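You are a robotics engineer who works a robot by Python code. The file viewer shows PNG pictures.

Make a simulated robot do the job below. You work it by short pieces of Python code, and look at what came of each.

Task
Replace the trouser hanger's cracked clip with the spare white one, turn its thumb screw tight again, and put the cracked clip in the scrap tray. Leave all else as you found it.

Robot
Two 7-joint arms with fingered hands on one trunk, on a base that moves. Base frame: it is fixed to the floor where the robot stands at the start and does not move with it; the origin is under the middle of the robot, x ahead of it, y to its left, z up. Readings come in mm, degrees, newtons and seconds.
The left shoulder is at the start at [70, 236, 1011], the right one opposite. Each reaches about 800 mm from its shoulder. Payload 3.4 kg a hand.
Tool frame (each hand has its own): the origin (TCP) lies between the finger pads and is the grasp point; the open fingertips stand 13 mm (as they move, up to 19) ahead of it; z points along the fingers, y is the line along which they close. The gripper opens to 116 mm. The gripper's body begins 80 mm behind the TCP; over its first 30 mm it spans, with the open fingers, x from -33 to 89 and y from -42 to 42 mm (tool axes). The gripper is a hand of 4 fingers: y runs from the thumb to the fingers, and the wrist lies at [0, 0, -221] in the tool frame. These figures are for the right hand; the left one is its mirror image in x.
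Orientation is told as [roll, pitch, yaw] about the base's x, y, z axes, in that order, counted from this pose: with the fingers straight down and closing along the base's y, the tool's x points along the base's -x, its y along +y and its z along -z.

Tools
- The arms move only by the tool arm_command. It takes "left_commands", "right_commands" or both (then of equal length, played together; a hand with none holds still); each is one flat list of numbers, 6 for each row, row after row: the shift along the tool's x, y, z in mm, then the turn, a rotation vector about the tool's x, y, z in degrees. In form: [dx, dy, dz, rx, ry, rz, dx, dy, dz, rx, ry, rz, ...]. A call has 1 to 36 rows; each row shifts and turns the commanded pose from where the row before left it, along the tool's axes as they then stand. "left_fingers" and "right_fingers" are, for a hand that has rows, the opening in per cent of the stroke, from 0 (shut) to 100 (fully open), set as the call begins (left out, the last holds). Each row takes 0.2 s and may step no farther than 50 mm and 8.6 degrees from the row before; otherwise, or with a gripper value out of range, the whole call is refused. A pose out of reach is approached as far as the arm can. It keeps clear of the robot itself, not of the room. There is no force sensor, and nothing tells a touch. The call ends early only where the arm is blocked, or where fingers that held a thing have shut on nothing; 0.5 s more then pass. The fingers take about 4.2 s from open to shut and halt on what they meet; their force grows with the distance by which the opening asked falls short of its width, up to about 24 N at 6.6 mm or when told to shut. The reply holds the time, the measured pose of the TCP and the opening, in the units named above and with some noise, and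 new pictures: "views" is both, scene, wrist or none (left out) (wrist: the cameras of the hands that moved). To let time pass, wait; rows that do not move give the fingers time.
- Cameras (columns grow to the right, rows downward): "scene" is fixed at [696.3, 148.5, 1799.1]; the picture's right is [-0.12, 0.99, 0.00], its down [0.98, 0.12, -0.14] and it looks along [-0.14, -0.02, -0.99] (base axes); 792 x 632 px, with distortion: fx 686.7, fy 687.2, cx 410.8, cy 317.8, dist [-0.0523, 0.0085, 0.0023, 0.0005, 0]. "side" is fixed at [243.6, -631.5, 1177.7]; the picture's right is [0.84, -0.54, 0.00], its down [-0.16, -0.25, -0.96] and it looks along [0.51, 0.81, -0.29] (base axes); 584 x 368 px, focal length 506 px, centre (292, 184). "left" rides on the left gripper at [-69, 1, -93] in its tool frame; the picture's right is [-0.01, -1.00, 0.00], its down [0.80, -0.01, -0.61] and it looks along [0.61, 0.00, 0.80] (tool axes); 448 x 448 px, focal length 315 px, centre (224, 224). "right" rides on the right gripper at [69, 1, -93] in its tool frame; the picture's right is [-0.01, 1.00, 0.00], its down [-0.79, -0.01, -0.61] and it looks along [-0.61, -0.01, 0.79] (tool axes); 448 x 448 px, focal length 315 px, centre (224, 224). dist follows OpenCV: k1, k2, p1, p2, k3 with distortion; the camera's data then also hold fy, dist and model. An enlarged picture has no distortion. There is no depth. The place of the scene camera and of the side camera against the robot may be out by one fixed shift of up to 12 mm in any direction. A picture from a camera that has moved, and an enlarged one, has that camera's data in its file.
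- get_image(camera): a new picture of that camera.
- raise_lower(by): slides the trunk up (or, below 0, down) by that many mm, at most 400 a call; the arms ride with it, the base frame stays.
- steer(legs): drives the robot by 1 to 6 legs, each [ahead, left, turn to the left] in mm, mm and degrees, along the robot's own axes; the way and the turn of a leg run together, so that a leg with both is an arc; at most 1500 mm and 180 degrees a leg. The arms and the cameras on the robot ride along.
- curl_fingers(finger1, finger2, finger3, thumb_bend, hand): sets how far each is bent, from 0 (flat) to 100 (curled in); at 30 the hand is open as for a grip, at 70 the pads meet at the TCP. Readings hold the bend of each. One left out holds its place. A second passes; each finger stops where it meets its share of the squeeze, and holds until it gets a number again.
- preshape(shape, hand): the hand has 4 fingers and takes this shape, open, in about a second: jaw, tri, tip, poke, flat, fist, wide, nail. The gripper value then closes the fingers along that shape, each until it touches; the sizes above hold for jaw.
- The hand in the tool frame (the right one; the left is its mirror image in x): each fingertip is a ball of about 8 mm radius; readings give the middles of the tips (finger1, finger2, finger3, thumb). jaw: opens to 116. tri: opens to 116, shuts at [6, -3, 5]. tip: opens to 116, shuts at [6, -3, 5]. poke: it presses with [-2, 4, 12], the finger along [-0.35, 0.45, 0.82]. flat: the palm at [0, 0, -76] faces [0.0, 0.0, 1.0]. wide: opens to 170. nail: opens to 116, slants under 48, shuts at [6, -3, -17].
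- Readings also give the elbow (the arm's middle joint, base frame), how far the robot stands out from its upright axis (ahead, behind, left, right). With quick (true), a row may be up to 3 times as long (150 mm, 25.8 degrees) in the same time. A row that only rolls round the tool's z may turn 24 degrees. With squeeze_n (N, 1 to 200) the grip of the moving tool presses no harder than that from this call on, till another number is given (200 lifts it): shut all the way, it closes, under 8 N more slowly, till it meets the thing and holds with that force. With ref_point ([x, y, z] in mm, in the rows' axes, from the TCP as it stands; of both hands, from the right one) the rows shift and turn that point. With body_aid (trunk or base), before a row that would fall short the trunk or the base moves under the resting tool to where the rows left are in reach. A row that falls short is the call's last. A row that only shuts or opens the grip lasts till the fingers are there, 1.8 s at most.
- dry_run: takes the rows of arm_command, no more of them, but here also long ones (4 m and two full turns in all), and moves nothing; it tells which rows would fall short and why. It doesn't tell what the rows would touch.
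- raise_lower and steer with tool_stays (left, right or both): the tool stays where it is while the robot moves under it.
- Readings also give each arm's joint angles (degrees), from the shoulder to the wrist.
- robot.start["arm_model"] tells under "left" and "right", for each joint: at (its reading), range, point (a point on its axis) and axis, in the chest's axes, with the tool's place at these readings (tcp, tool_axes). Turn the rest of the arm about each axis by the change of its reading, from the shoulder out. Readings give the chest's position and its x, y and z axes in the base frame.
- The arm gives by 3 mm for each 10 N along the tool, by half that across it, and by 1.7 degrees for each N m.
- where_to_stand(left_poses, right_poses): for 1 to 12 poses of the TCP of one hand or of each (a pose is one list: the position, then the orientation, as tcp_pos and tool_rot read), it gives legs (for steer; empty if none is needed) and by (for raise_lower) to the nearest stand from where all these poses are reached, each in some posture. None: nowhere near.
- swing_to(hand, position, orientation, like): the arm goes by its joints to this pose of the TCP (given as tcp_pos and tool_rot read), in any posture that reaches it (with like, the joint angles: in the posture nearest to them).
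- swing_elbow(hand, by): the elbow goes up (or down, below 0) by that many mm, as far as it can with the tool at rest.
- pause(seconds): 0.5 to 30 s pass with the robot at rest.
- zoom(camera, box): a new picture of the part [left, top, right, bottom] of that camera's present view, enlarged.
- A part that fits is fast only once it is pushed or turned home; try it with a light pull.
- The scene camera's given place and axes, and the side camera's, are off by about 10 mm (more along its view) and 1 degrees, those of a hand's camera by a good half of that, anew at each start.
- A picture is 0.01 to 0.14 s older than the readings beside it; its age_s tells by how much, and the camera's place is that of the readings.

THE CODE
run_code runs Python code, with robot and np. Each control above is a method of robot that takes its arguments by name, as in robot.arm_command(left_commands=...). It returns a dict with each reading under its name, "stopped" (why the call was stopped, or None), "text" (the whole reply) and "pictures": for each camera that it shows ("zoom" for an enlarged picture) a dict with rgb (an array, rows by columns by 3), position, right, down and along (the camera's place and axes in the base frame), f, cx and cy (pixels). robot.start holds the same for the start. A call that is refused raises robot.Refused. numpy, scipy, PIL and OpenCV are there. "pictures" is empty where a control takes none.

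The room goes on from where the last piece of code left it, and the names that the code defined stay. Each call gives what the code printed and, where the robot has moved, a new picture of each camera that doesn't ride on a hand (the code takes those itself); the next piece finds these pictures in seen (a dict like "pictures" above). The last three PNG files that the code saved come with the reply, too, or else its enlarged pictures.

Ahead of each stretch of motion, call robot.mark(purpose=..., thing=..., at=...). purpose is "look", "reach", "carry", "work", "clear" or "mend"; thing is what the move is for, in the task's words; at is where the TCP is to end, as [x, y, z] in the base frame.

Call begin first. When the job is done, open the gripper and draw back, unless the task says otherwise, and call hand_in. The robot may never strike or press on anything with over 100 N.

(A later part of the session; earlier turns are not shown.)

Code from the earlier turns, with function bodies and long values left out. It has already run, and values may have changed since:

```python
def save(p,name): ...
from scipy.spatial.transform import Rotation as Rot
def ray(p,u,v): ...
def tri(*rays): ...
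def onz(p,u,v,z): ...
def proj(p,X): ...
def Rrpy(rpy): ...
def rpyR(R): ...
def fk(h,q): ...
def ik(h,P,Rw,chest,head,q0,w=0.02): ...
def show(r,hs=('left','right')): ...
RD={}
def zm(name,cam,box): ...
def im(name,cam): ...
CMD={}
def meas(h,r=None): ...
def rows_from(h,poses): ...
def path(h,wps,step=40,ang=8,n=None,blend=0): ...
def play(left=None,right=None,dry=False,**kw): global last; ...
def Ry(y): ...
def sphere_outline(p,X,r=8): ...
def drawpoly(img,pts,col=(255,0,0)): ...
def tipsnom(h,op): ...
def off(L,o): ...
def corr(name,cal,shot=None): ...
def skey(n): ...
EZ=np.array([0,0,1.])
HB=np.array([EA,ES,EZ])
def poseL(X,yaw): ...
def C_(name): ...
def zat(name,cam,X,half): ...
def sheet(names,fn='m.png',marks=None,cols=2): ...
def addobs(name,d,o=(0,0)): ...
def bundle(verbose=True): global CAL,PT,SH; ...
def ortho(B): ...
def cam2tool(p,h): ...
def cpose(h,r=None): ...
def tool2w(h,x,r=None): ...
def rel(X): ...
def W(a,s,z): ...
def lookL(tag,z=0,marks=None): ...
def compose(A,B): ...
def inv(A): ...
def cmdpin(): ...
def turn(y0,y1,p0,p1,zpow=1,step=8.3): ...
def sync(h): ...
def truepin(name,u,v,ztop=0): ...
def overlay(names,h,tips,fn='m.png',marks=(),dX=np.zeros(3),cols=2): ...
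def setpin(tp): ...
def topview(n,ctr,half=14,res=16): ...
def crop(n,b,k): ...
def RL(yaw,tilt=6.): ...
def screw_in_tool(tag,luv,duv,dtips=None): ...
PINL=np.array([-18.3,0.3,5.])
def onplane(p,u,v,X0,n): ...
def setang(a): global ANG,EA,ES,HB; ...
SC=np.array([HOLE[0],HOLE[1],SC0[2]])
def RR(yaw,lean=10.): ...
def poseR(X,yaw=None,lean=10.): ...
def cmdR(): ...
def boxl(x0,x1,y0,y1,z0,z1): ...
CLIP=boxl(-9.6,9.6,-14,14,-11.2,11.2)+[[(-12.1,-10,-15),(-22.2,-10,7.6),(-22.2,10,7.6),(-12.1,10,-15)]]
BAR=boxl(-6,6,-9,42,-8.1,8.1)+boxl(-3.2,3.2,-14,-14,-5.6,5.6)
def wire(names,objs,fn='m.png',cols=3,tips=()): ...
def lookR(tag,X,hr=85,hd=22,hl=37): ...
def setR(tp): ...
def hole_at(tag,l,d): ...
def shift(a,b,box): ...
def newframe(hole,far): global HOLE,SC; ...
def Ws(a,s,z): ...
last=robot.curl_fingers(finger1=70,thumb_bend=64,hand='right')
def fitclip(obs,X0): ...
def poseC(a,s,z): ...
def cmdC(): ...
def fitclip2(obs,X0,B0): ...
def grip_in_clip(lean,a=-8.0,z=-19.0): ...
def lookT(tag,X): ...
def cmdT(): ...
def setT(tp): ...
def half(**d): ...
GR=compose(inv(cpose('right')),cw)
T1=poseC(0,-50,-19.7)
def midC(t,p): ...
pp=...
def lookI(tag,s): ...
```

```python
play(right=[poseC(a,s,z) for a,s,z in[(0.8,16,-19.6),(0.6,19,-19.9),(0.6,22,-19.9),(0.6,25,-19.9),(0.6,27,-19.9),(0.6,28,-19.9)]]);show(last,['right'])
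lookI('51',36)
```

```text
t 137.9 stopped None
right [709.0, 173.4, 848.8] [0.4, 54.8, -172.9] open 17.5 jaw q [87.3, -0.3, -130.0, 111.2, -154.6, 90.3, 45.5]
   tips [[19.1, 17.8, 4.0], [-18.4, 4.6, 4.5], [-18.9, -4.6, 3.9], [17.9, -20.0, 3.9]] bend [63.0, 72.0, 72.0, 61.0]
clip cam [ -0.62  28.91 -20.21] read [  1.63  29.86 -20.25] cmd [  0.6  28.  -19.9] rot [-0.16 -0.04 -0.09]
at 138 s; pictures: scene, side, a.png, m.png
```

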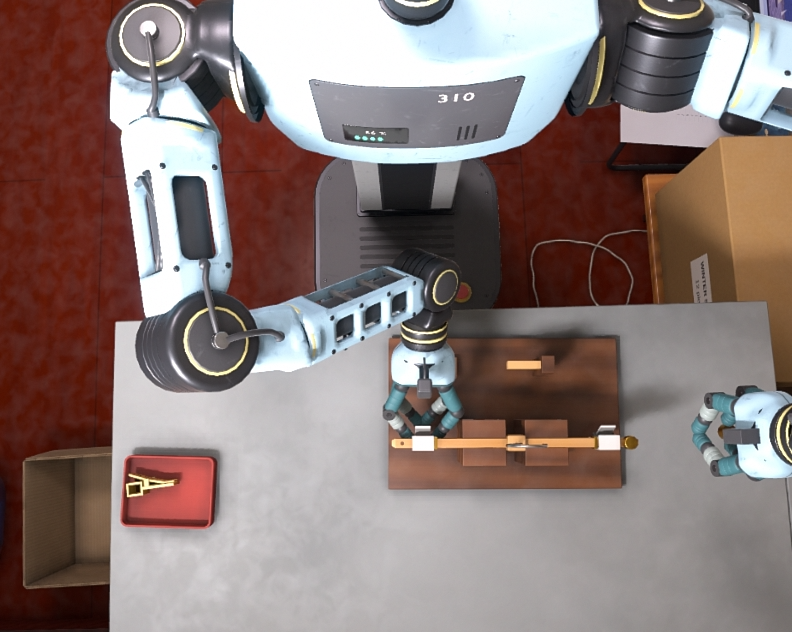

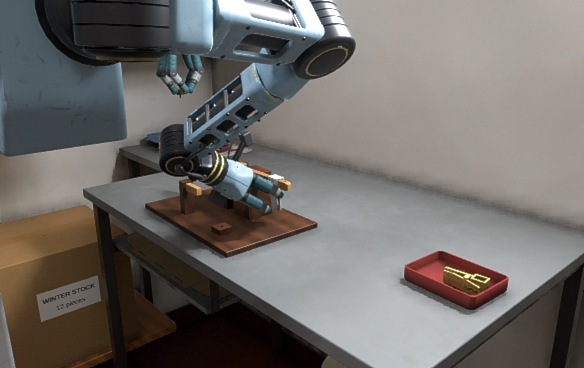

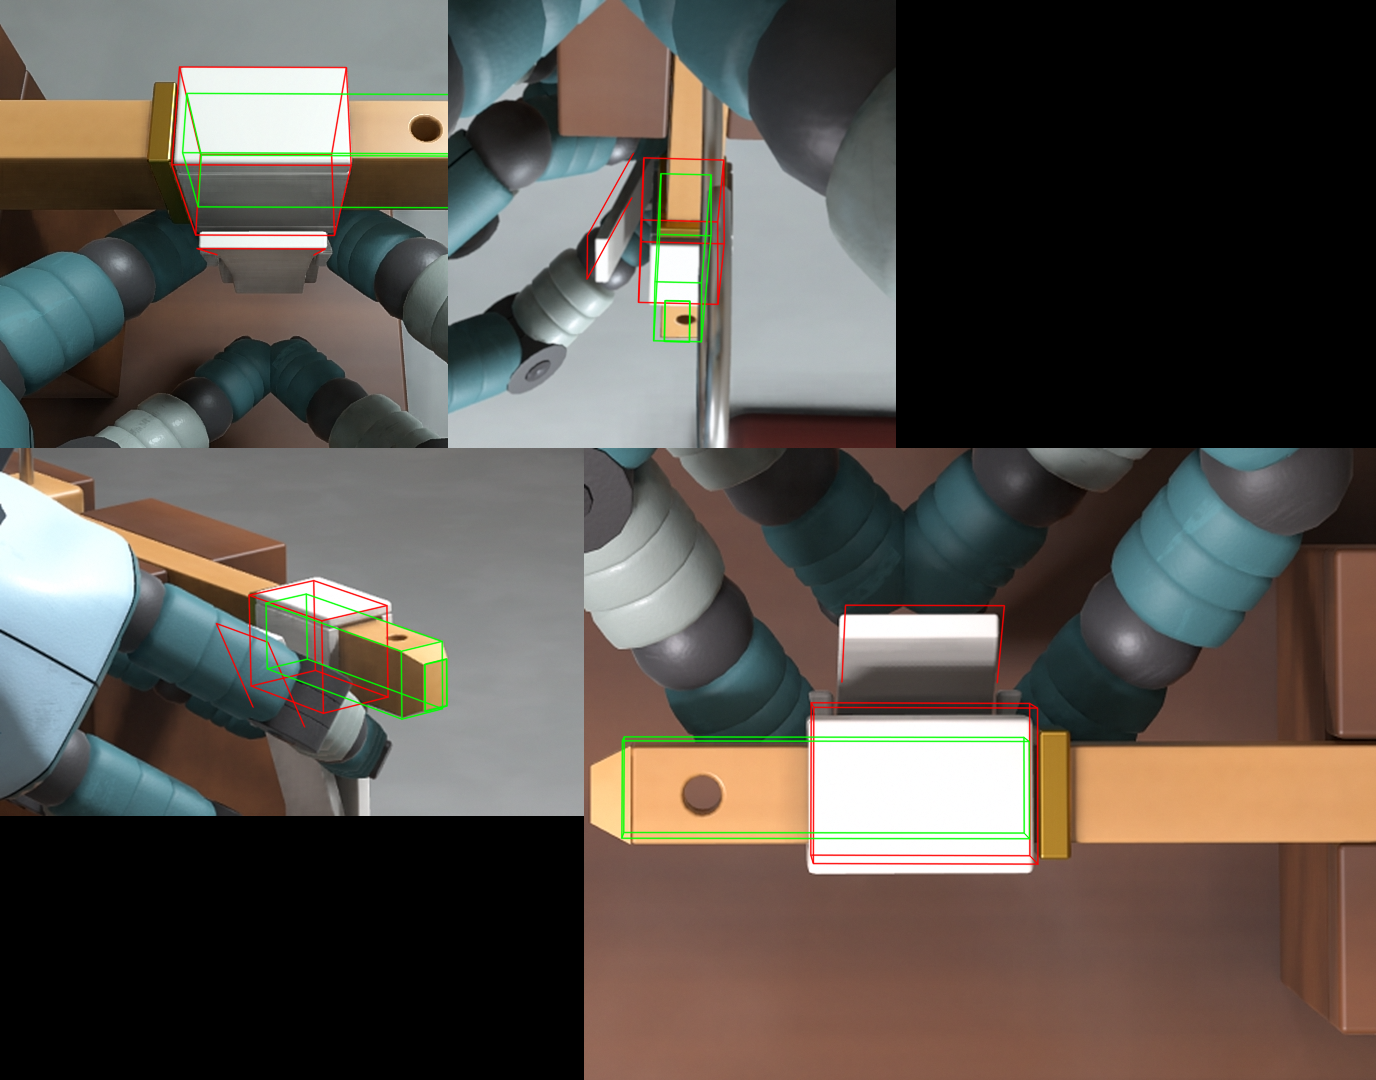

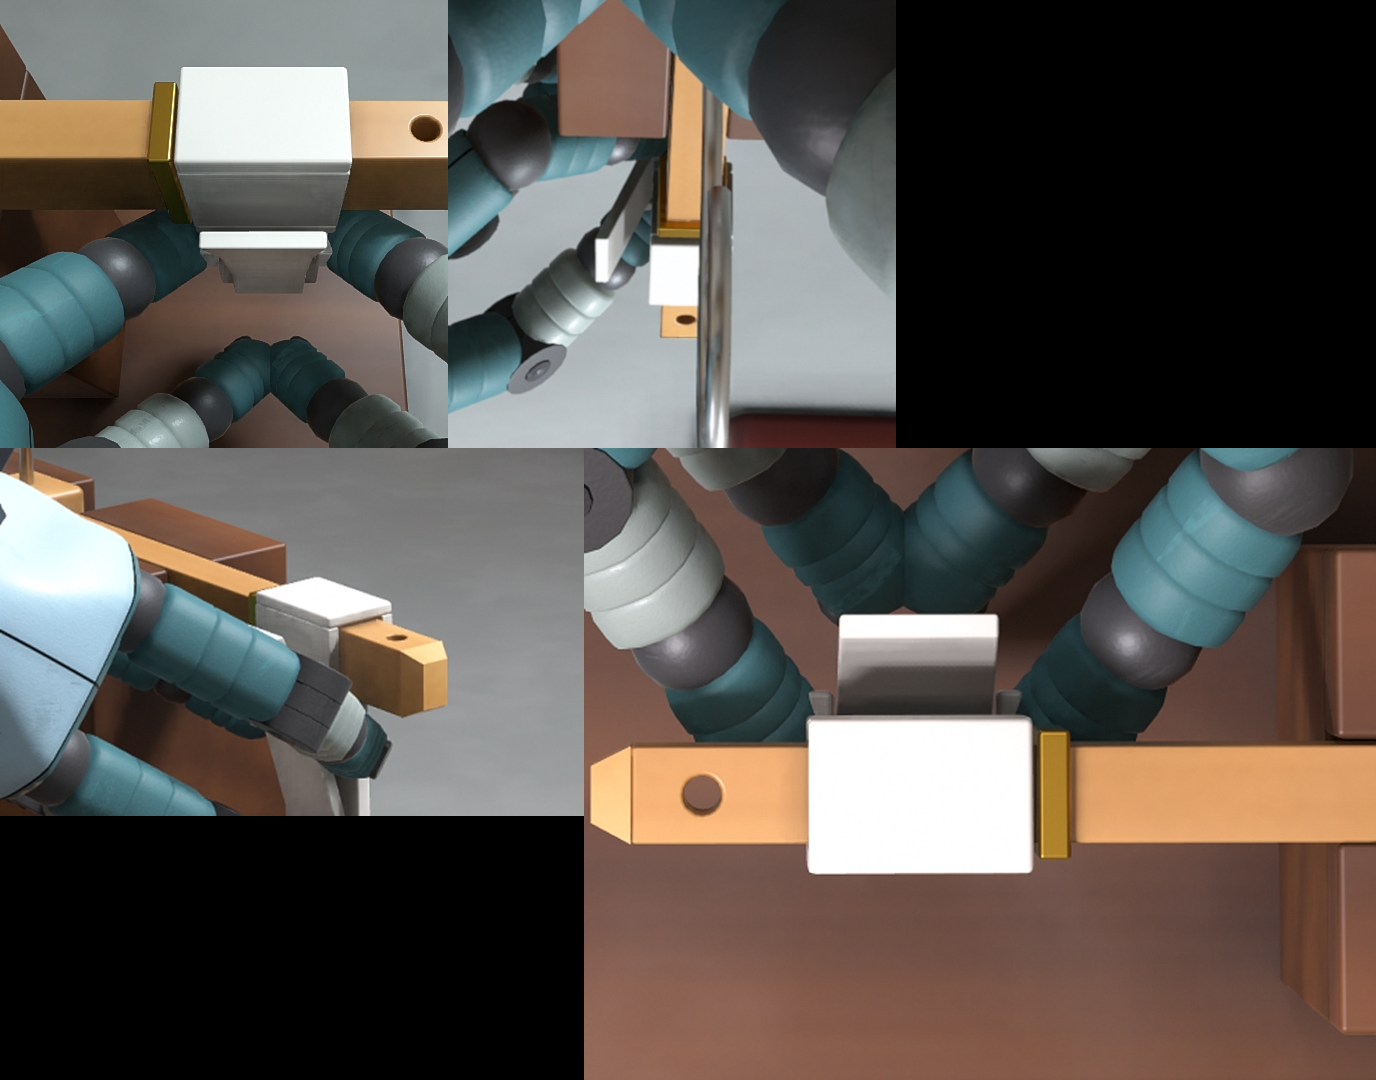

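```python
c=cmdC()
WAIT=(W(0,-235,84),Ry(97))
robot.mark(purpose='clear',thing='spare white clip',at=WAIT[0].tolist())
play(right=[CMD['right']]*4,right_fingers=32);show(last,['right'])
A=poseC(-48,c[1],c[2]);B=poseC(-75,-40,c[2]+25);Cc=poseC(-60,-130,c[2]+70)
Cc=(Cc[0],Cc[1]@Rot.from_rotvec(.35*Rot.from_matrix(Cc[1].T@WAIT[1]).as_rotvec()).as_matrix())
pp=[poseC(-4,c[1],c[2]-.5),poseC(-14,c[1],c[2]-.5),poseC(-30,c[1],c[2]),A]
keep=CMD['right'];CMD['right']=A;pp+=path('right',[B,Cc,WAIT],step=35,ang=8.2,blend=25);CMD['right']=keep
t=play(right=pp,dry=True);print(len(pp),t)
if t.startswith('every') and last['right_opening']>33:
    play(right=pp);show(last)
    zm('s52_bar','scene',[380,415,450,471]);zm('s52_far','scene',[585,415,655,471])
    zat('r52','right',W(0,0,-8),37);zat('d52','side',W(0,8,-8),20);zat('l52s','left',tool2w('left',PINL),60);zat('d52s','side',tool2w('left',PINL),20)
    sheet(['r52','d52','l52s','d52s'],marks=[W(0,0,-11.7)])
```

```text
t 139.5 stopped None
right [709.0, 173.3, 848.8] [0.4, 54.8, -172.9] open 37.2 jaw q [87.3, -0.3, -130.0, 111.2, -154.6, 90.3, 45.5]
   tips [[19.1, 27.5, 3.9], [-18.3, 25.8, 3.1], [-18.1, -26.3, 4.7], [19.7, -26.2, 5.4]] bend [57.0, 58.0, 58.0, 58.0]
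20 every row is in reach
right fingertips at the last pose, as now bent (base frame): [[734.0, -107.0, 980.0], [731.0, -70.0, 980.0], [782.0, -63.0, 980.0], [787.0, -101.0, 979.0]]
t 144.9 stopped None
left [672.9, 496.0, 1036.6] [0.1, 6.3, 99.2] open 9.1 tri q [122.3, 72.2, -115.7, 105.4, -74.2, 89.2, 32.0]
   tips [[-19.6, 14.0, 3.9], [19.3, 5.2, 4.1], [18.6, -6.1, 4.1], [-18.9, -15.2, 3.7]] bend [66.0, 71.0, 71.0, 65.0]
right [759.4, -84.6, 984.7] [0.2, 0.0, 97.3] open 37.2 jaw q [110.3, 61.1, -110.8, 111.5, -82.1, 83.7, 49.7]
   tips [[19.1, 27.5, 3.9], [-18.3, 25.8, 3.1], [-18.1, -26.3, 4.7], [19.7, -26.2, 5.4]] bend [57.0, 58.0, 58.0, 58.0]
s52_bar 7732.7 348.6 -1093.9 [ 696.3  148.5 1799.1]
s52_far 7634.1 -1943.4 -1080.6 [ 696.3  148.5 1799.1]
at 145 s; pictures: scene, side, s52_bar.png, s52_far.png, m.png
```

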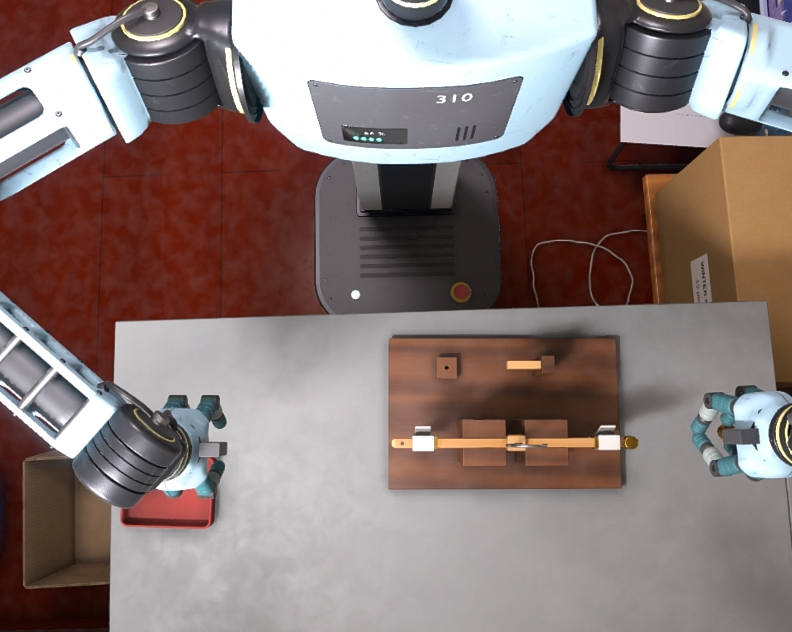

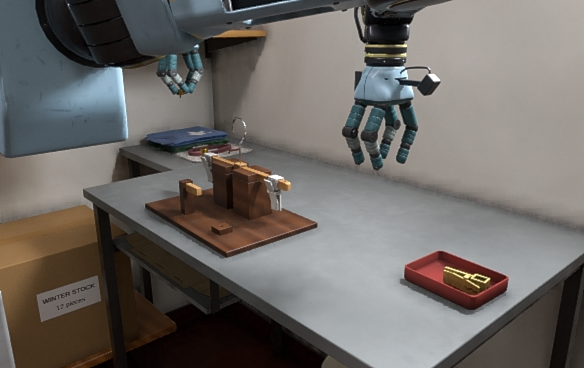

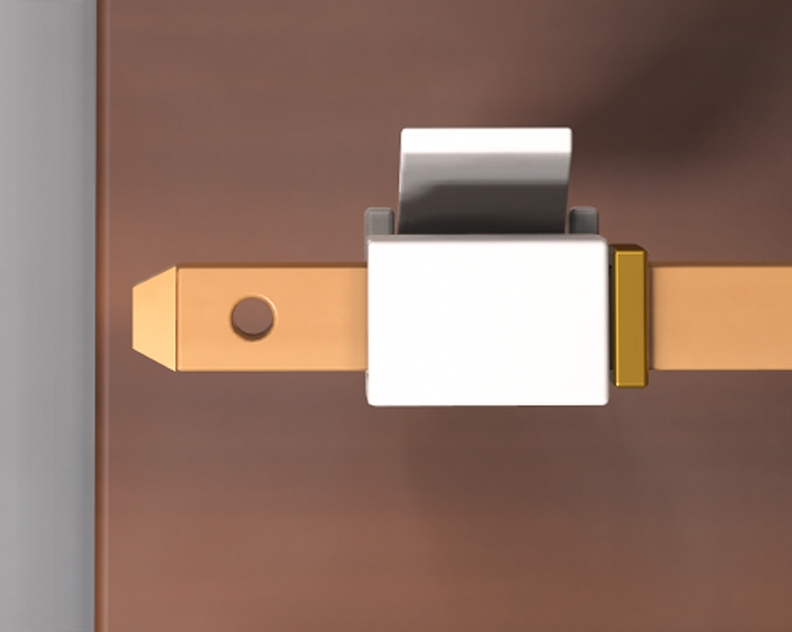

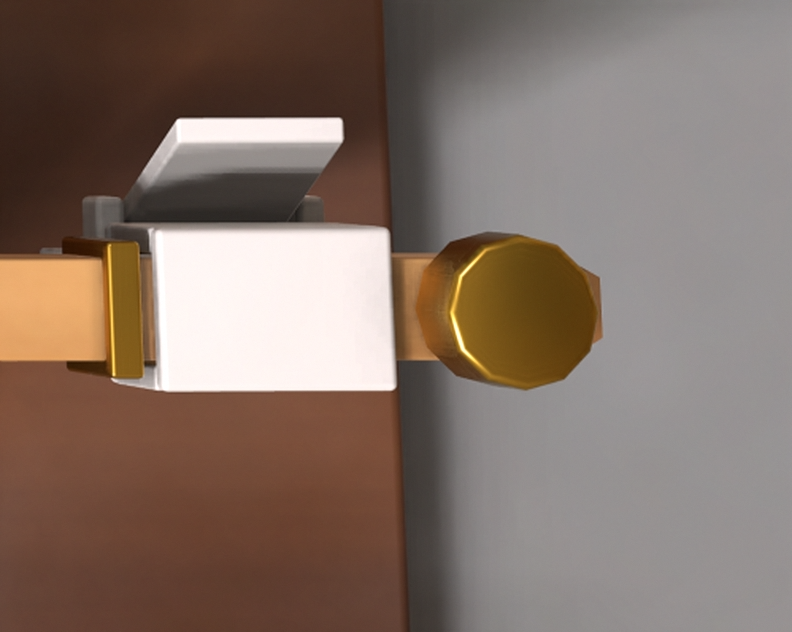

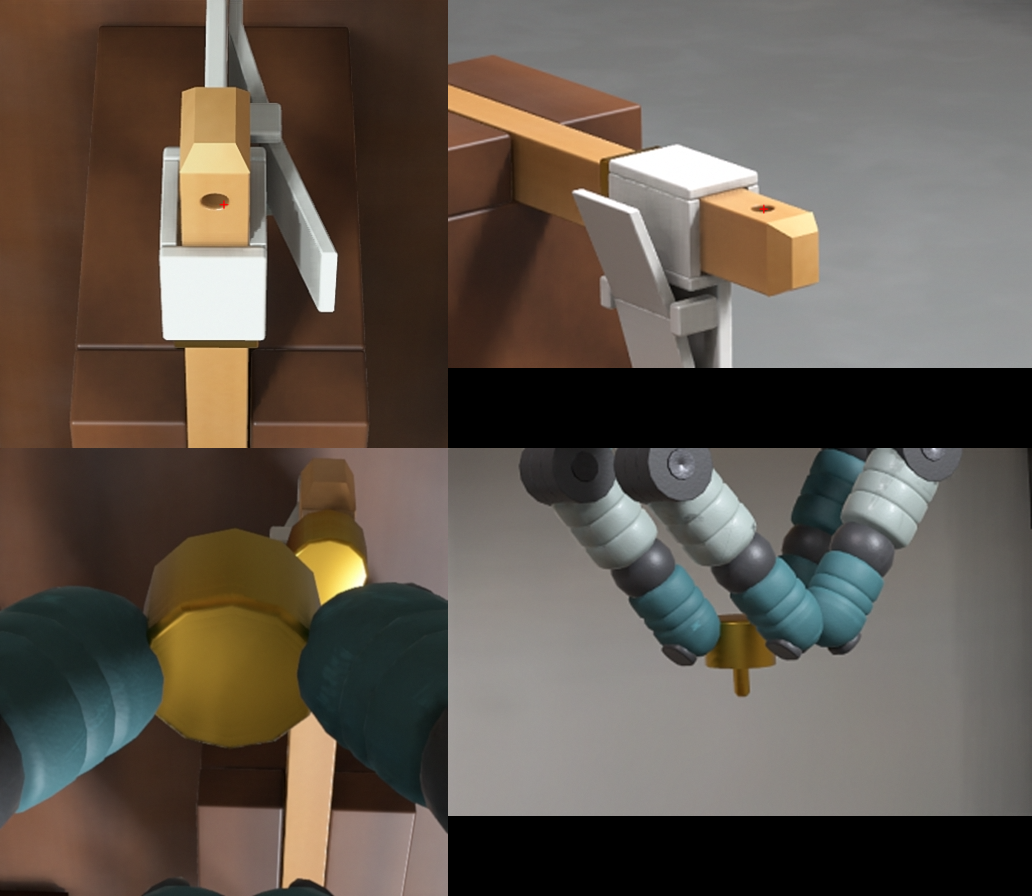

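```python
sh_,m=shift('s31_far','s52_far',[400,215,610,400])
newframe(onz(C_('s52_bar'),252.5,318.5,889.6),onz(C_('s52_far'),521+sh_[0],313+sh_[1],902.3))
print(cmdpin(),rel(tool2w('left',PINL)))
pl=path('left',[poseL(W(-20,250,150),105),poseL(W(-20,105,150),120),poseL(W(-3,6,115),135),poseL(W(0,0,30),140)],step=36,blend=40)+[poseL(W(0,0,18),140),poseL(W(0,0,14),140)]
t=play(left=pl,dry=True);print(len(pl),t)
robot.mark(purpose='carry',thing='thumb screw',at=poseL(W(0,0,0),140)[0].tolist())
if t.startswith('every'):
    play(left=pl);show(last,['left'])
    def lookS(tag,z=-5):
        zat('l'+tag,'left',W(0,0,z+6),85);zat('r'+tag,'right',W(0,0,z),28);zat('d'+tag,'side',W(0,0,z),14)
        sheet(['l'+tag,'r'+tag,'d'+tag],cols=3)
        print('pinch rel',rel(tool2w('left',PINL)),'read',rel(meas('left')[0]+meas('left')[1]@PINL),'cmd',cmdpin())
    lookS('53')
```

```text
frame [731.82 148.01 901.3 ] 7.205955417574143
[-14.56 370.25 130.  ] [-16.43 369.69 129.29]
16 every row is in reach
left fingertips at the last pose, as now bent (base frame): [[722.0, 139.0, 915.0], [757.0, 122.0, 919.0], [764.0, 130.0, 919.0], [741.0, 162.0, 915.0]]
t 149.1 stopped None
left [744.7, 137.6, 921.6] [0.1, 6.4, 140.1] open 9.1 tri q [107.0, 7.5, -118.0, 88.8, -74.1, 59.8, 115.9]
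   tips [[-19.6, 14.0, 3.9], [19.3, 5.2, 4.1], [18.6, -6.1, 4.1], [-18.9, -15.2, 3.7]] bend [66.0, 71.0, 71.0, 65.0]
pinch rel [-0.34  0.49 13.2 ] read [-0.75  0.76 13.29] cmd [ 0.  0. 14.]
at 149 s; pictures: scene, side, m.png
```

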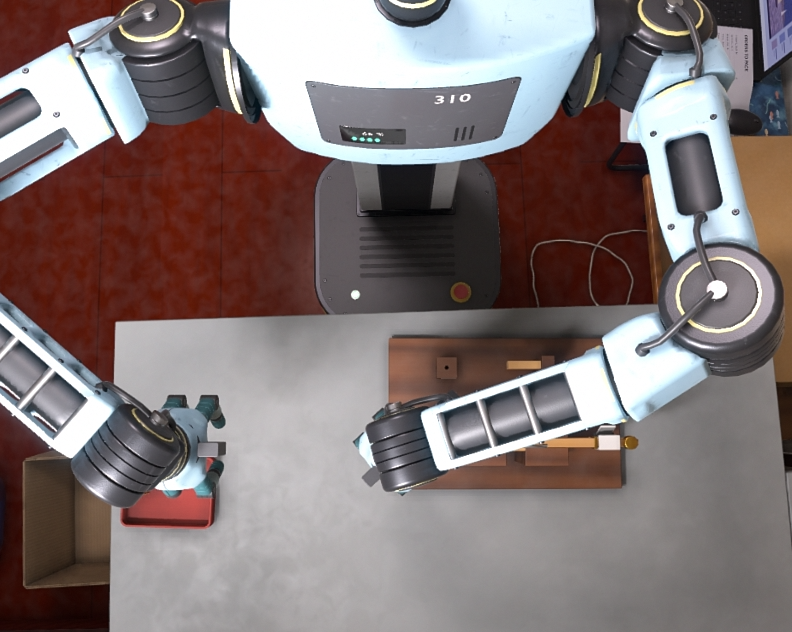

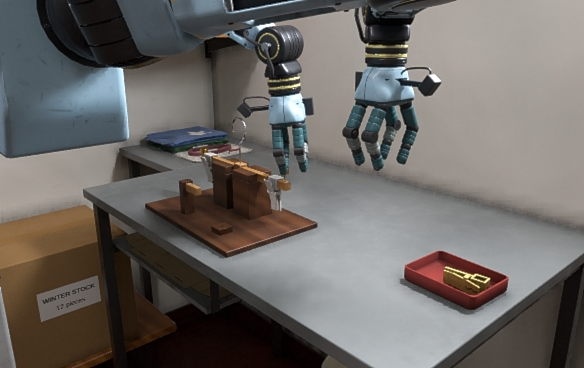

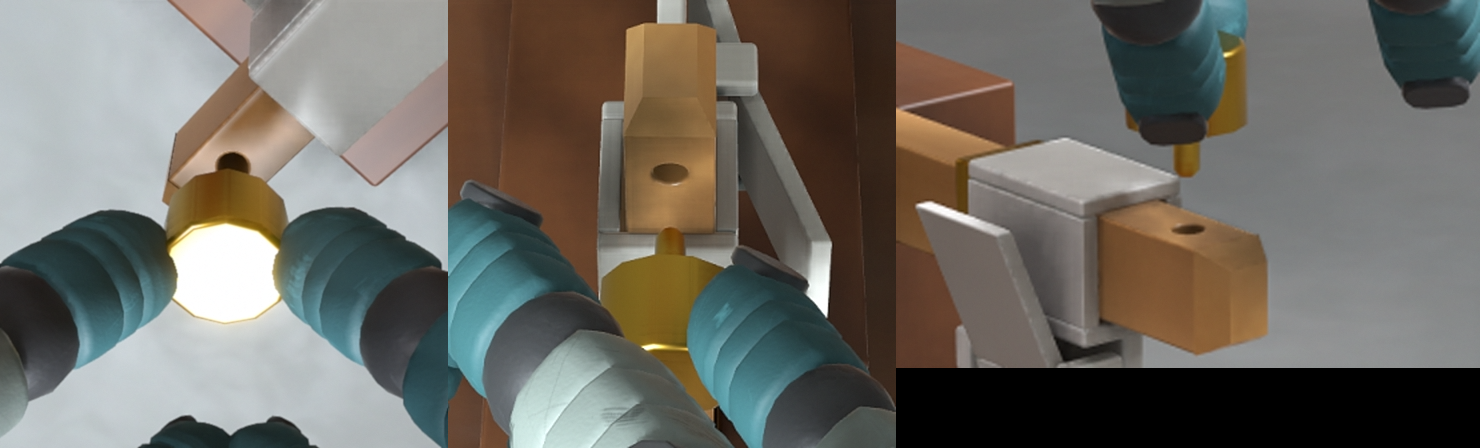

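```python
tip,e1=tri(ray(C_('r53'),670-448,241),ray(C_('d53'),1187-896,163));ho,e2=tri(ray(C_('r53'),669-448,174),ray(C_('d53'),1188-896,229));d=HB@(tip-ho);print(d,e1,e2)
setpin([d[0],d[1],14])
play(left=[poseL(W(0,0,z),140) for z in(11,8,6,4.5,3.5)]);show(last,['left'])
lookS('54')
```

```text
[-0.3  -0.47  9.99] [0.39, 0.39] [0.15, 0.15]
t 150.7 stopped None
left [745.3, 139.0, 909.5] [0.1, 6.2, 140.1] open 9.1 tri q [105.8, 7.3, -118.9, 88.4, -75.0, 58.8, 116.0]
   tips [[-19.6, 14.0, 3.9], [19.3, 5.2, 4.1], [18.6, -6.1, 4.1], [-18.9, -15.2, 3.7]] bend [66.0, 71.0, 71.0, 65.0]
pinch rel [1.24 1.02 1.19] read [0.   2.1  1.25] cmd [0.  0.  3.5]
at 151 s; pictures: scene, side, m.png
```

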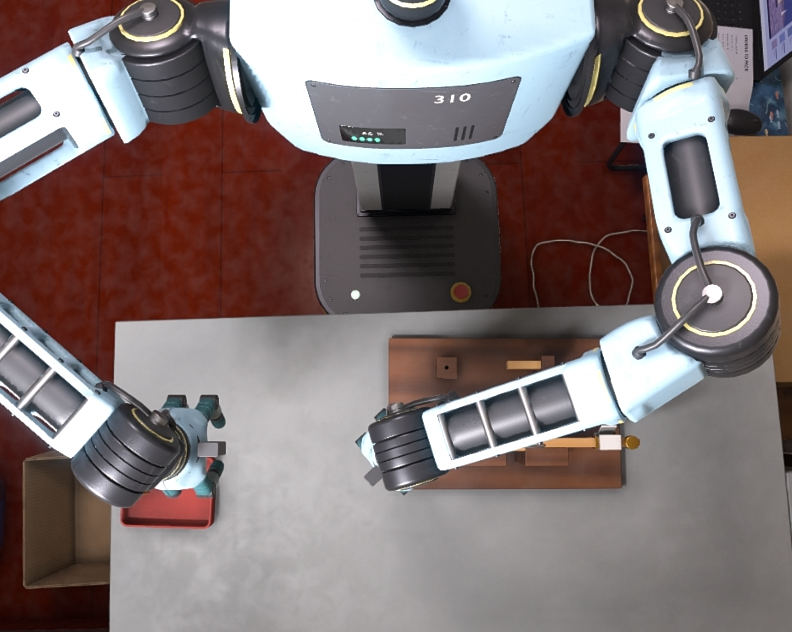

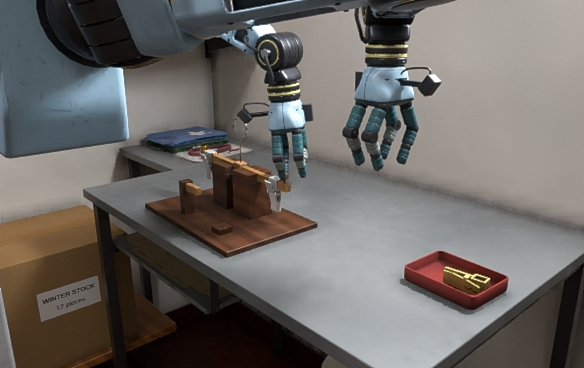

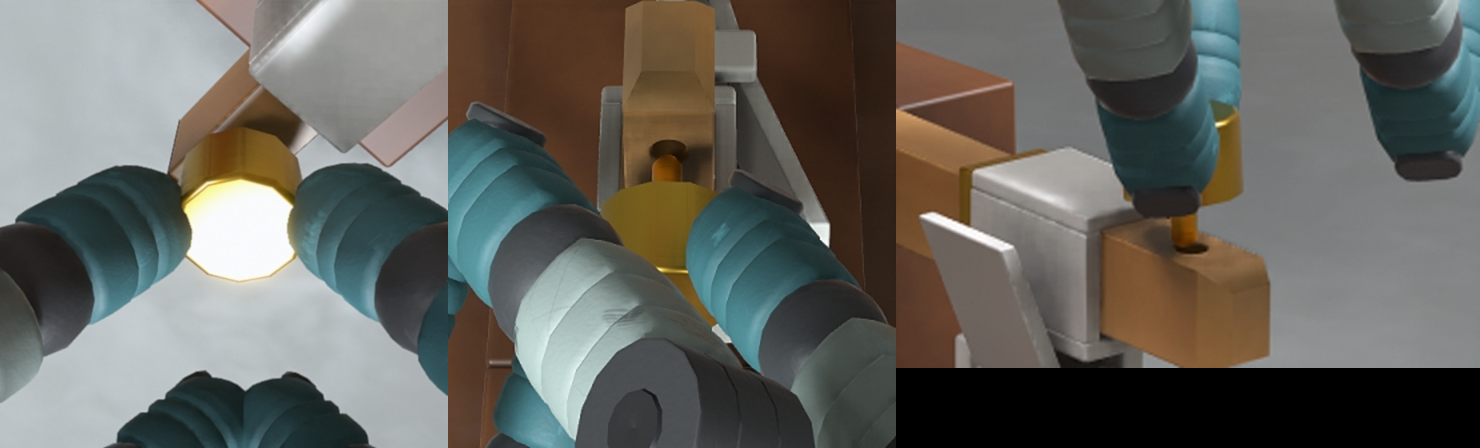

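```python
tip,e1=tri(ray(C_('r54'),666-448,168),ray(C_('d54'),1184-896,236));ho,e2=tri(ray(C_('r54'),668.5-448,151),ray(C_('d54'),1191-896,247.5));d=HB@(tip-ho);print(d,rel(tip),rel(ho))
play(left=[poseL(W(-0.1,-0.8,4.8),140),poseL(W(-0.2,-1.7,4.8),140)]);show(last,['left'])
lookS('55')
```

```text
[0.34 2.04 1.23] [  0.84   1.94 -13.82] [  0.51  -0.09 -15.04]
t 151.6 stopped None
left [745.5, 136.9, 910.1] [0.1, 6.2, 140.1] open 9.2 tri q [105.8, 7.0, -118.7, 88.2, -74.8, 59.0, 116.0]
   tips [[-19.6, 14.0, 3.9], [19.3, 5.2, 4.1], [18.6, -6.1, 4.1], [-17.3, -15.2, 3.8]] bend [66.0, 71.0, 71.0, 65.0]
pinch rel [ 0.35 -0.58  2.45] read [-0.06 -0.01  1.85] cmd [-0.2 -1.7  4.8]
at 152 s; pictures: scene, side, m.png
```

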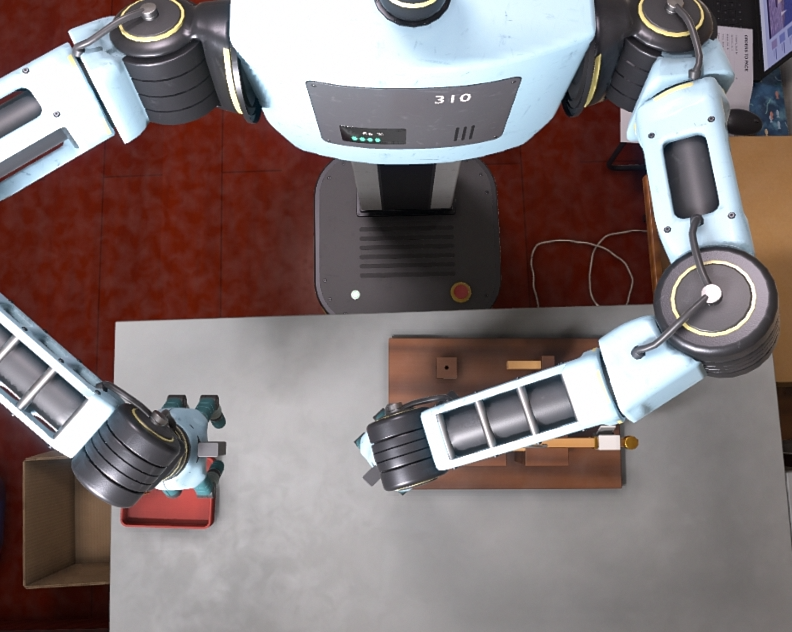

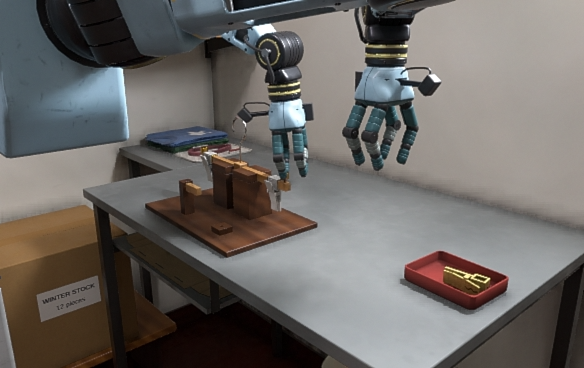

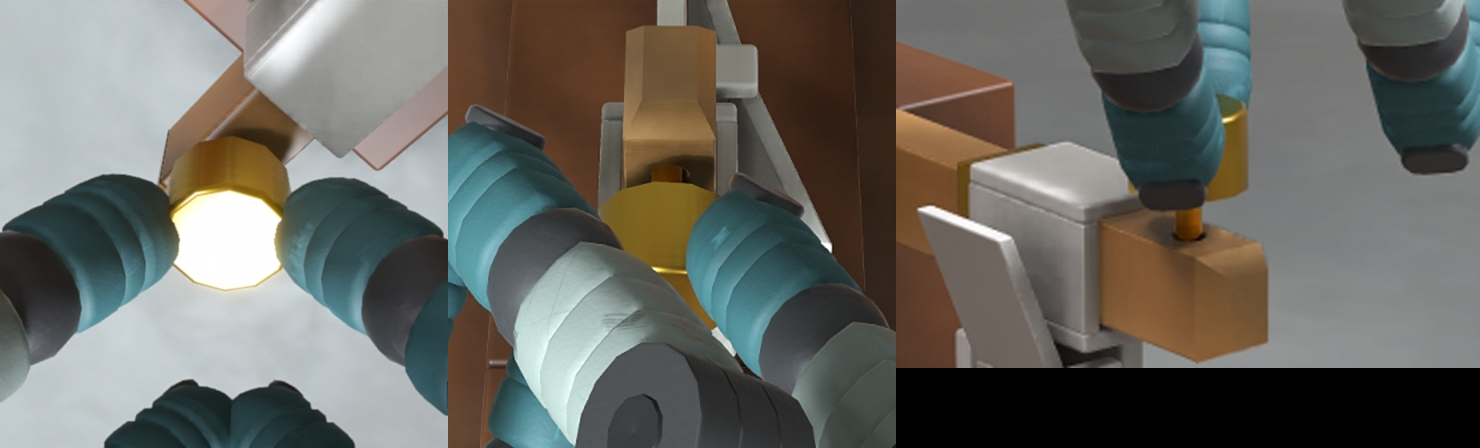

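```python
setpin([0,0,3.2])
robot.mark(purpose='work',thing='thumb screw',at=poseL(W(0,0,-2),-125)[0].tolist())
play(left=[poseL(W(0,0,z),140) for z in(1.8,0.4,-0.8,-1.6)]);show(last,['left'])
lookS('56')
```

```text
t 152.6 stopped None
left [745.5, 137.3, 906.6] [0.0, 6.5, 140.1] open 9.2 tri q [105.5, 6.9, -119.0, 88.1, -75.2, 58.6, 116.1]
   tips [[-19.6, 14.0, 3.9], [19.3, 5.2, 4.1], [18.6, -6.1, 4.1], [-17.3, -15.2, 3.8]] bend [66.0, 71.0, 71.0, 65.0]
pinch rel [0.49 0.88 0.61] read [ 0.02  0.36 -1.74] cmd [ 0.   0.  -1.6]
at 153 s; pictures: scene, side, m.png
```

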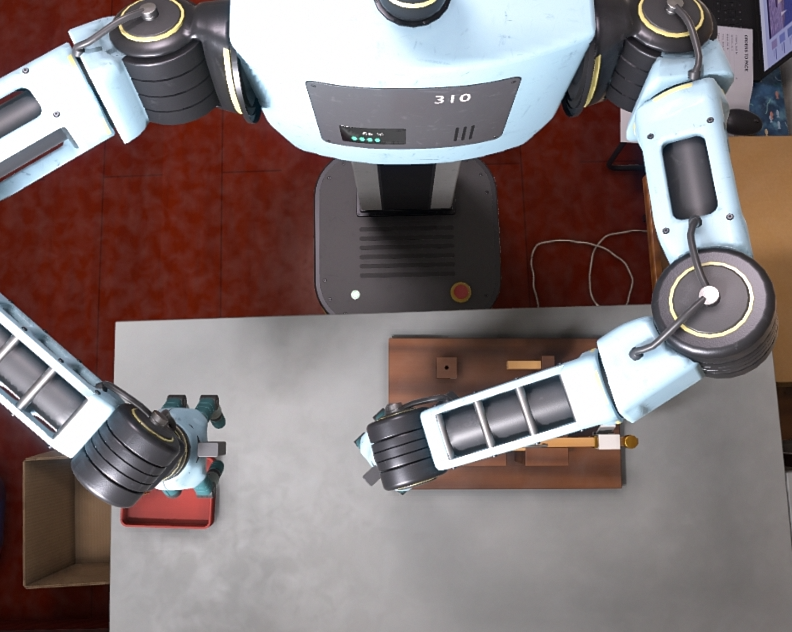

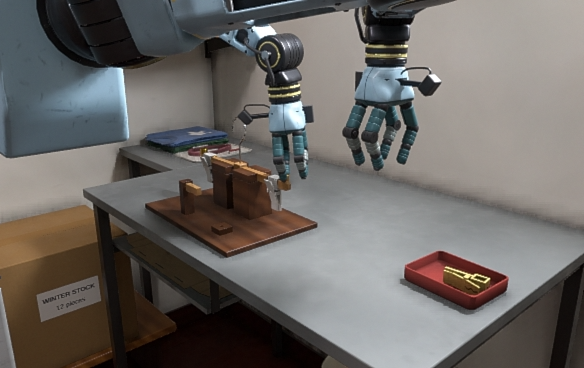

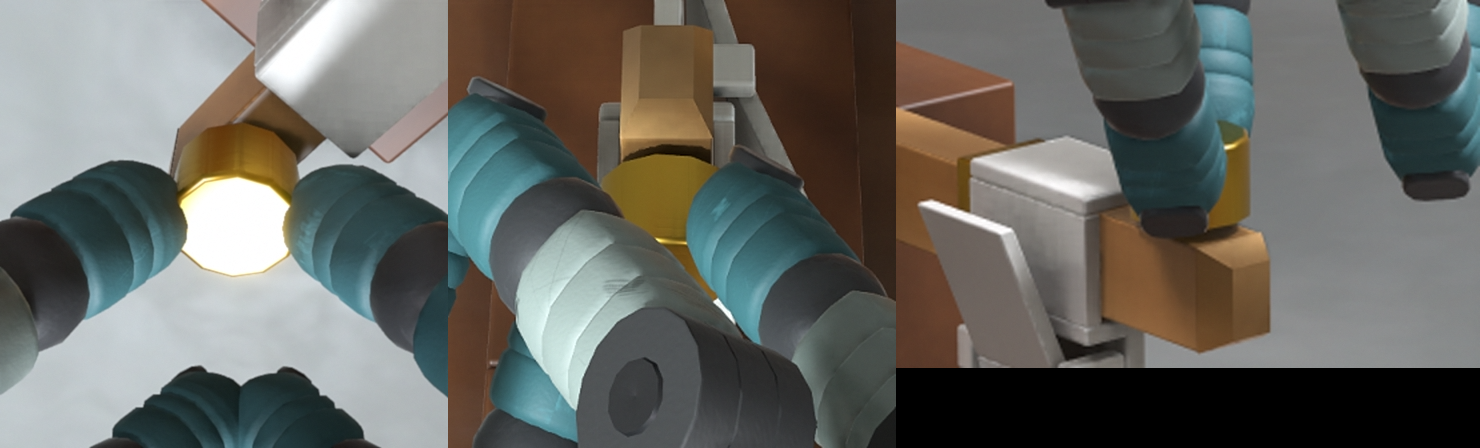

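```python
play(left=turn(140,60,cmdpin(),[-0.2,0,-2.5],zpow=0.5));show(last,['left'])
lookS('57')
```

```text
t 155.0 stopped None
left [723.4, 132.6, 905.9] [-0.5, 6.0, 60.1] open 9.6 tri q [98.7, 9.4, -111.7, 86.4, -74.6, 66.6, 33.4]
   tips [[-19.6, 14.0, 3.9], [19.3, 5.2, 4.1], [18.6, -6.1, 4.1], [-17.3, -15.2, 3.8]] bend [66.0, 71.0, 71.0, 65.0]
pinch rel [-0.08 -0.05 -0.34] read [ 0.17  0.02 -2.29] cmd [-0.2 -0.  -2.5]
at 155 s; pictures: scene, side, m.png
```

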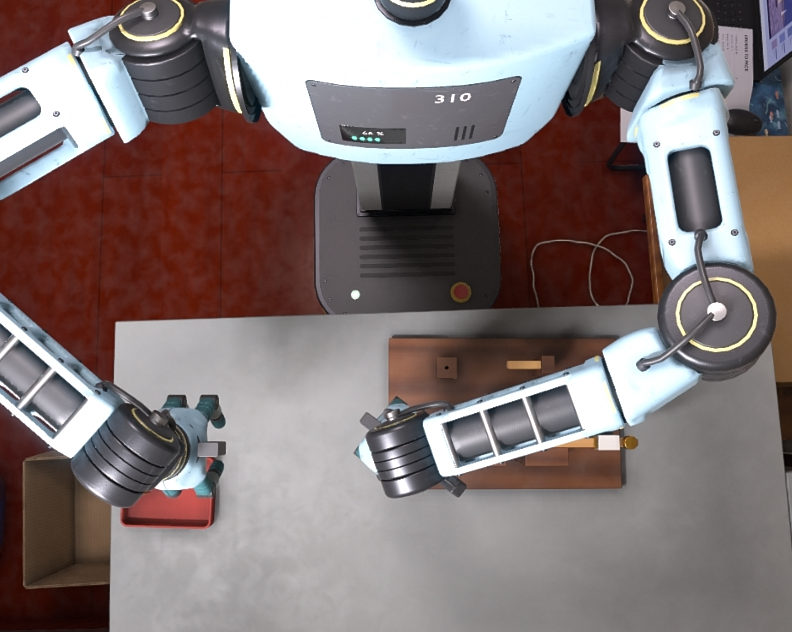

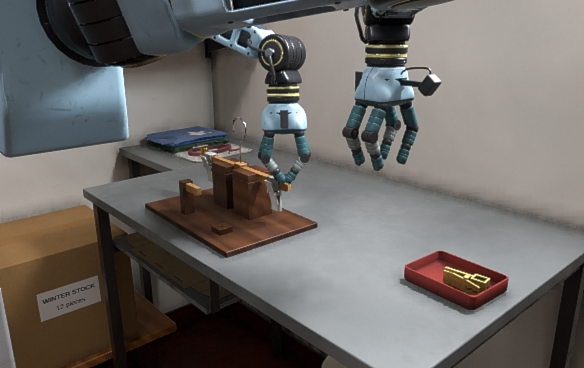

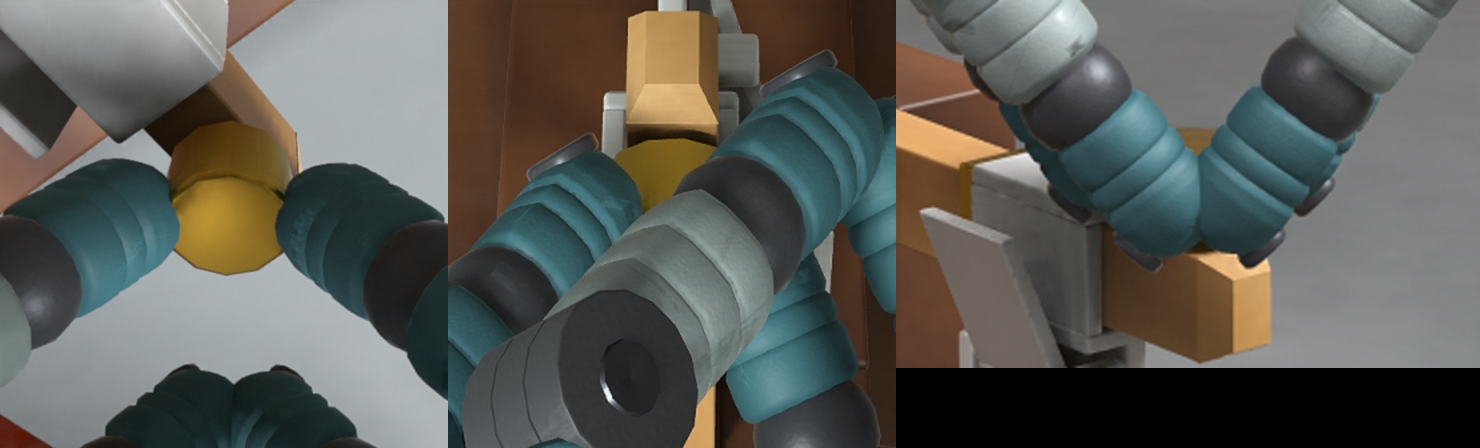

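```python
play(left=turn(60,-125,cmdpin(),[-0.2,0.2,-1.6],zpow=0.4));show(last,['left'])
lookS('58')
```

```text
t 160.1 stopped None
left [742.4, 162.8, 906.6] [0.2, 5.6, -124.7] open 9.7 tri q [95.1, 9.6, -107.0, 86.7, -89.0, 77.0, -146.5]
   tips [[-19.6, 14.0, 3.9], [19.3, 5.2, 4.1], [18.6, -6.1, 4.1], [-19.1, -15.3, 4.0]] bend [66.0, 71.0, 71.0, 65.0]
pinch rel [-0.59  0.15 -2.11] read [ 0.75 -0.05 -1.46] cmd [-0.2  0.2 -1.6]
at 160 s; pictures: scene, side, m.png
```

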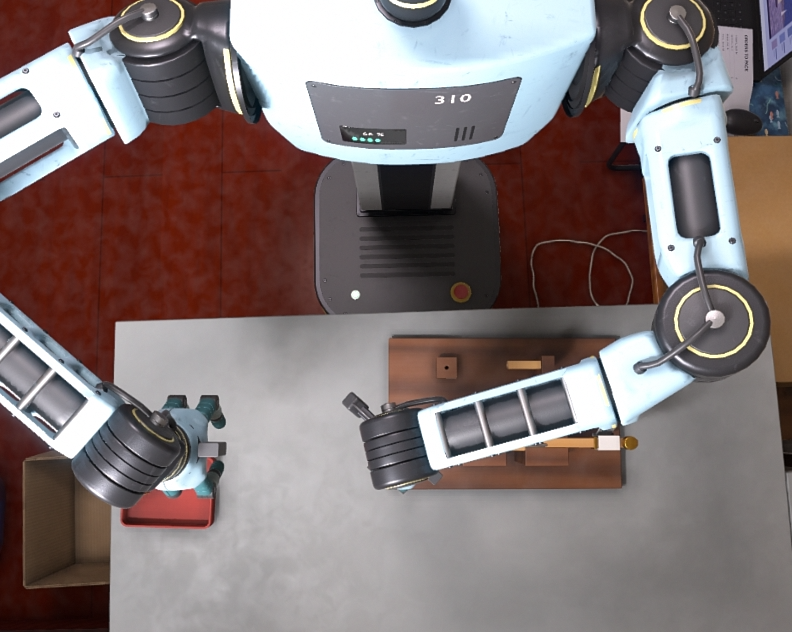

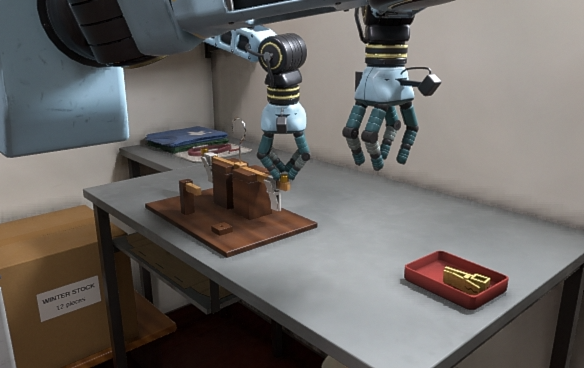

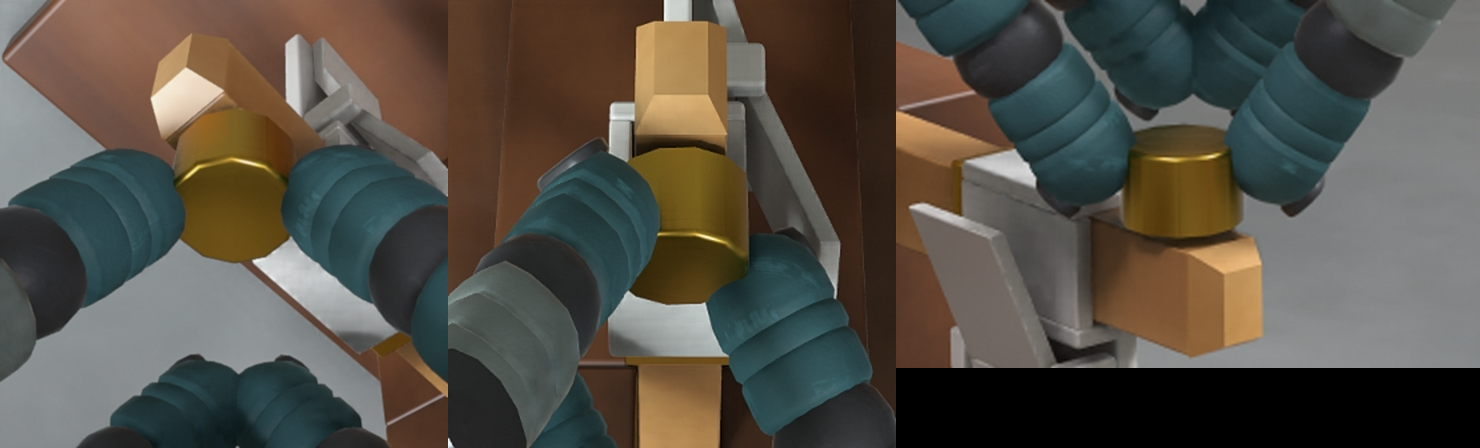

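```python
def windback(y0,y1,p1,lift=2.5):
    c=cmdpin();p1=np.array(p1,float);ym=y1-32*np.sign(y1-y0)
    pp=[CMD['left']]*2+[poseL(W(*(c+[0,0,lift*.6])),y0)]+turn(y0,ym,c+[0,0,lift],p1+[0,0,lift],step=16)+turn(ym,y1,p1+[0,0,lift],p1,step=11)
    play(left=pp,left_fingers=22,quick=True);show(last,['left'])
PINL=np.array([-18.6,0.1,5.])
windback(-125,145,[-0.6,0,-1.6])
lookS('59')
overlay(['l59','r59','d59'],'left',tipsnom('left',26)[[0,3]],marks=[SC+EZ*2.1],cols=3)
```

```text
t 165.5 stopped None
left [747.1, 135.7, 905.7] [0.1, 6.4, 145.3] open 25.8 tri q [106.0, 6.2, -119.9, 88.0, -74.9, 57.9, 121.6]
   tips [[-18.3, 21.3, 5.1], [19.0, 21.6, 5.6], [18.4, -20.4, 4.5], [-19.4, -20.9, 5.0]] bend [61.0, 61.0, 61.0, 61.0]
pinch rel [-0.28 -1.47 -0.64] read [ 0.2  -2.23 -2.64] cmd [-0.6 -0.  -1.6]
at 166 s; pictures: scene, side, m.png
```

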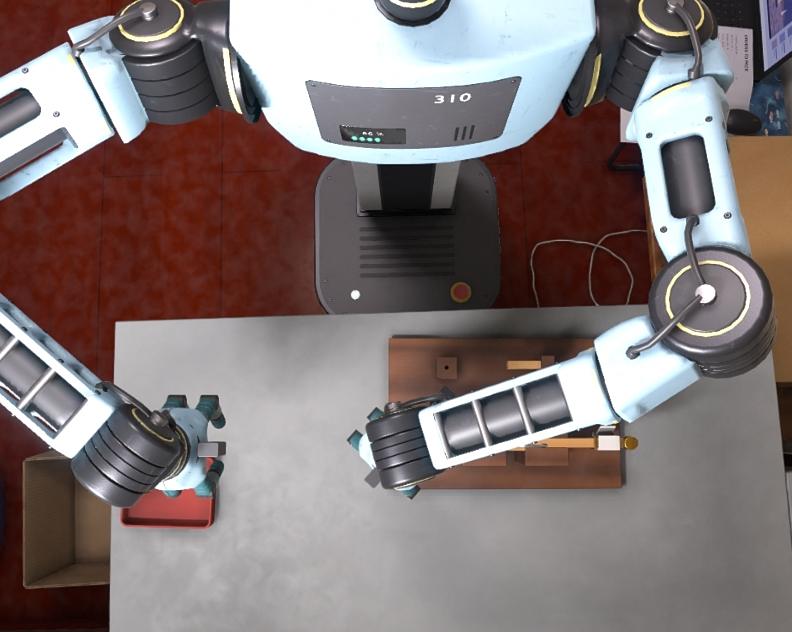

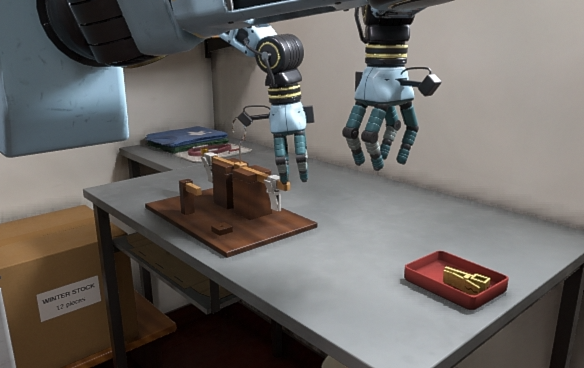

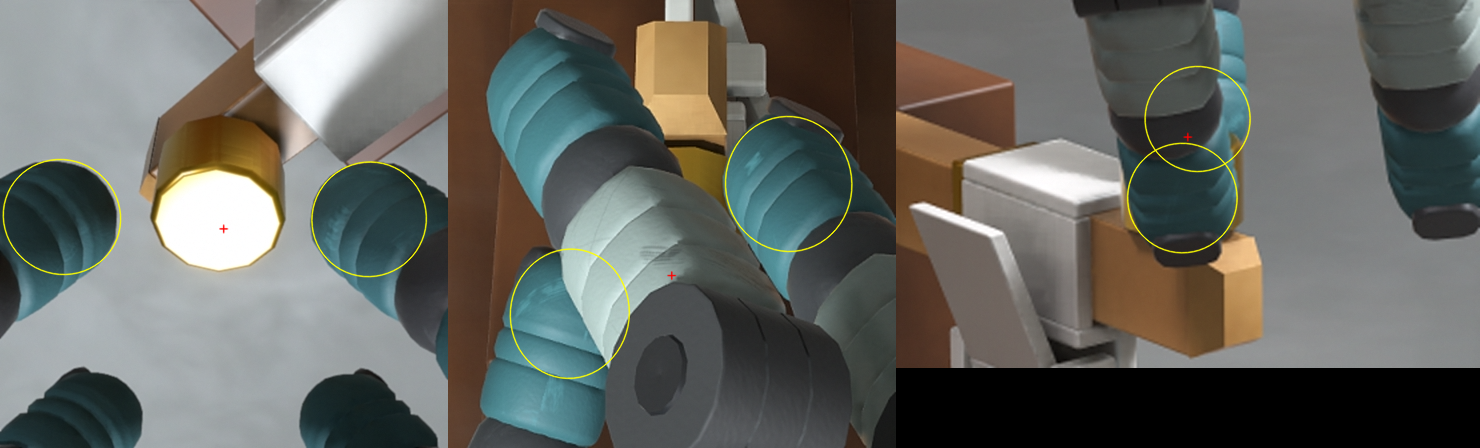

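```python
def screw_from_x(tag,luv,x):
    P,R=cpose('left',RD['l'+tag]);return R.T@(onplane(C_('l'+tag),*luv,P+R@[x,0,0],R[:,0])-P)
x=screw_from_x('59',(218,220),-20.15);print(x)
for n,uv in[('58',(234,211)),('14',(213,216)),('19',(206,217)),('24',(215,222)),('29',(215,214))]: print(n,screw_from_x(n,uv,-18.7))
Xw,e=tri(ray(C_('r58'),681-448+6,268+6),ray(C_('d58'),1182-896,139));print(rel(Xw),e)
```

```text
[-20.15  -0.41   2.66]
58 [-18.7   -0.46   3.74]
14 [-18.7    0.34   5.6 ]
19 [-18.7   -0.5    1.55]
24 [-18.7    0.13   1.59]
29 [-18.7    0.48   3.79]
[-1.97 -1.09  2.43] [0.01, 0.01]
at 166 s; pictures: none, as the robot has not moved
```

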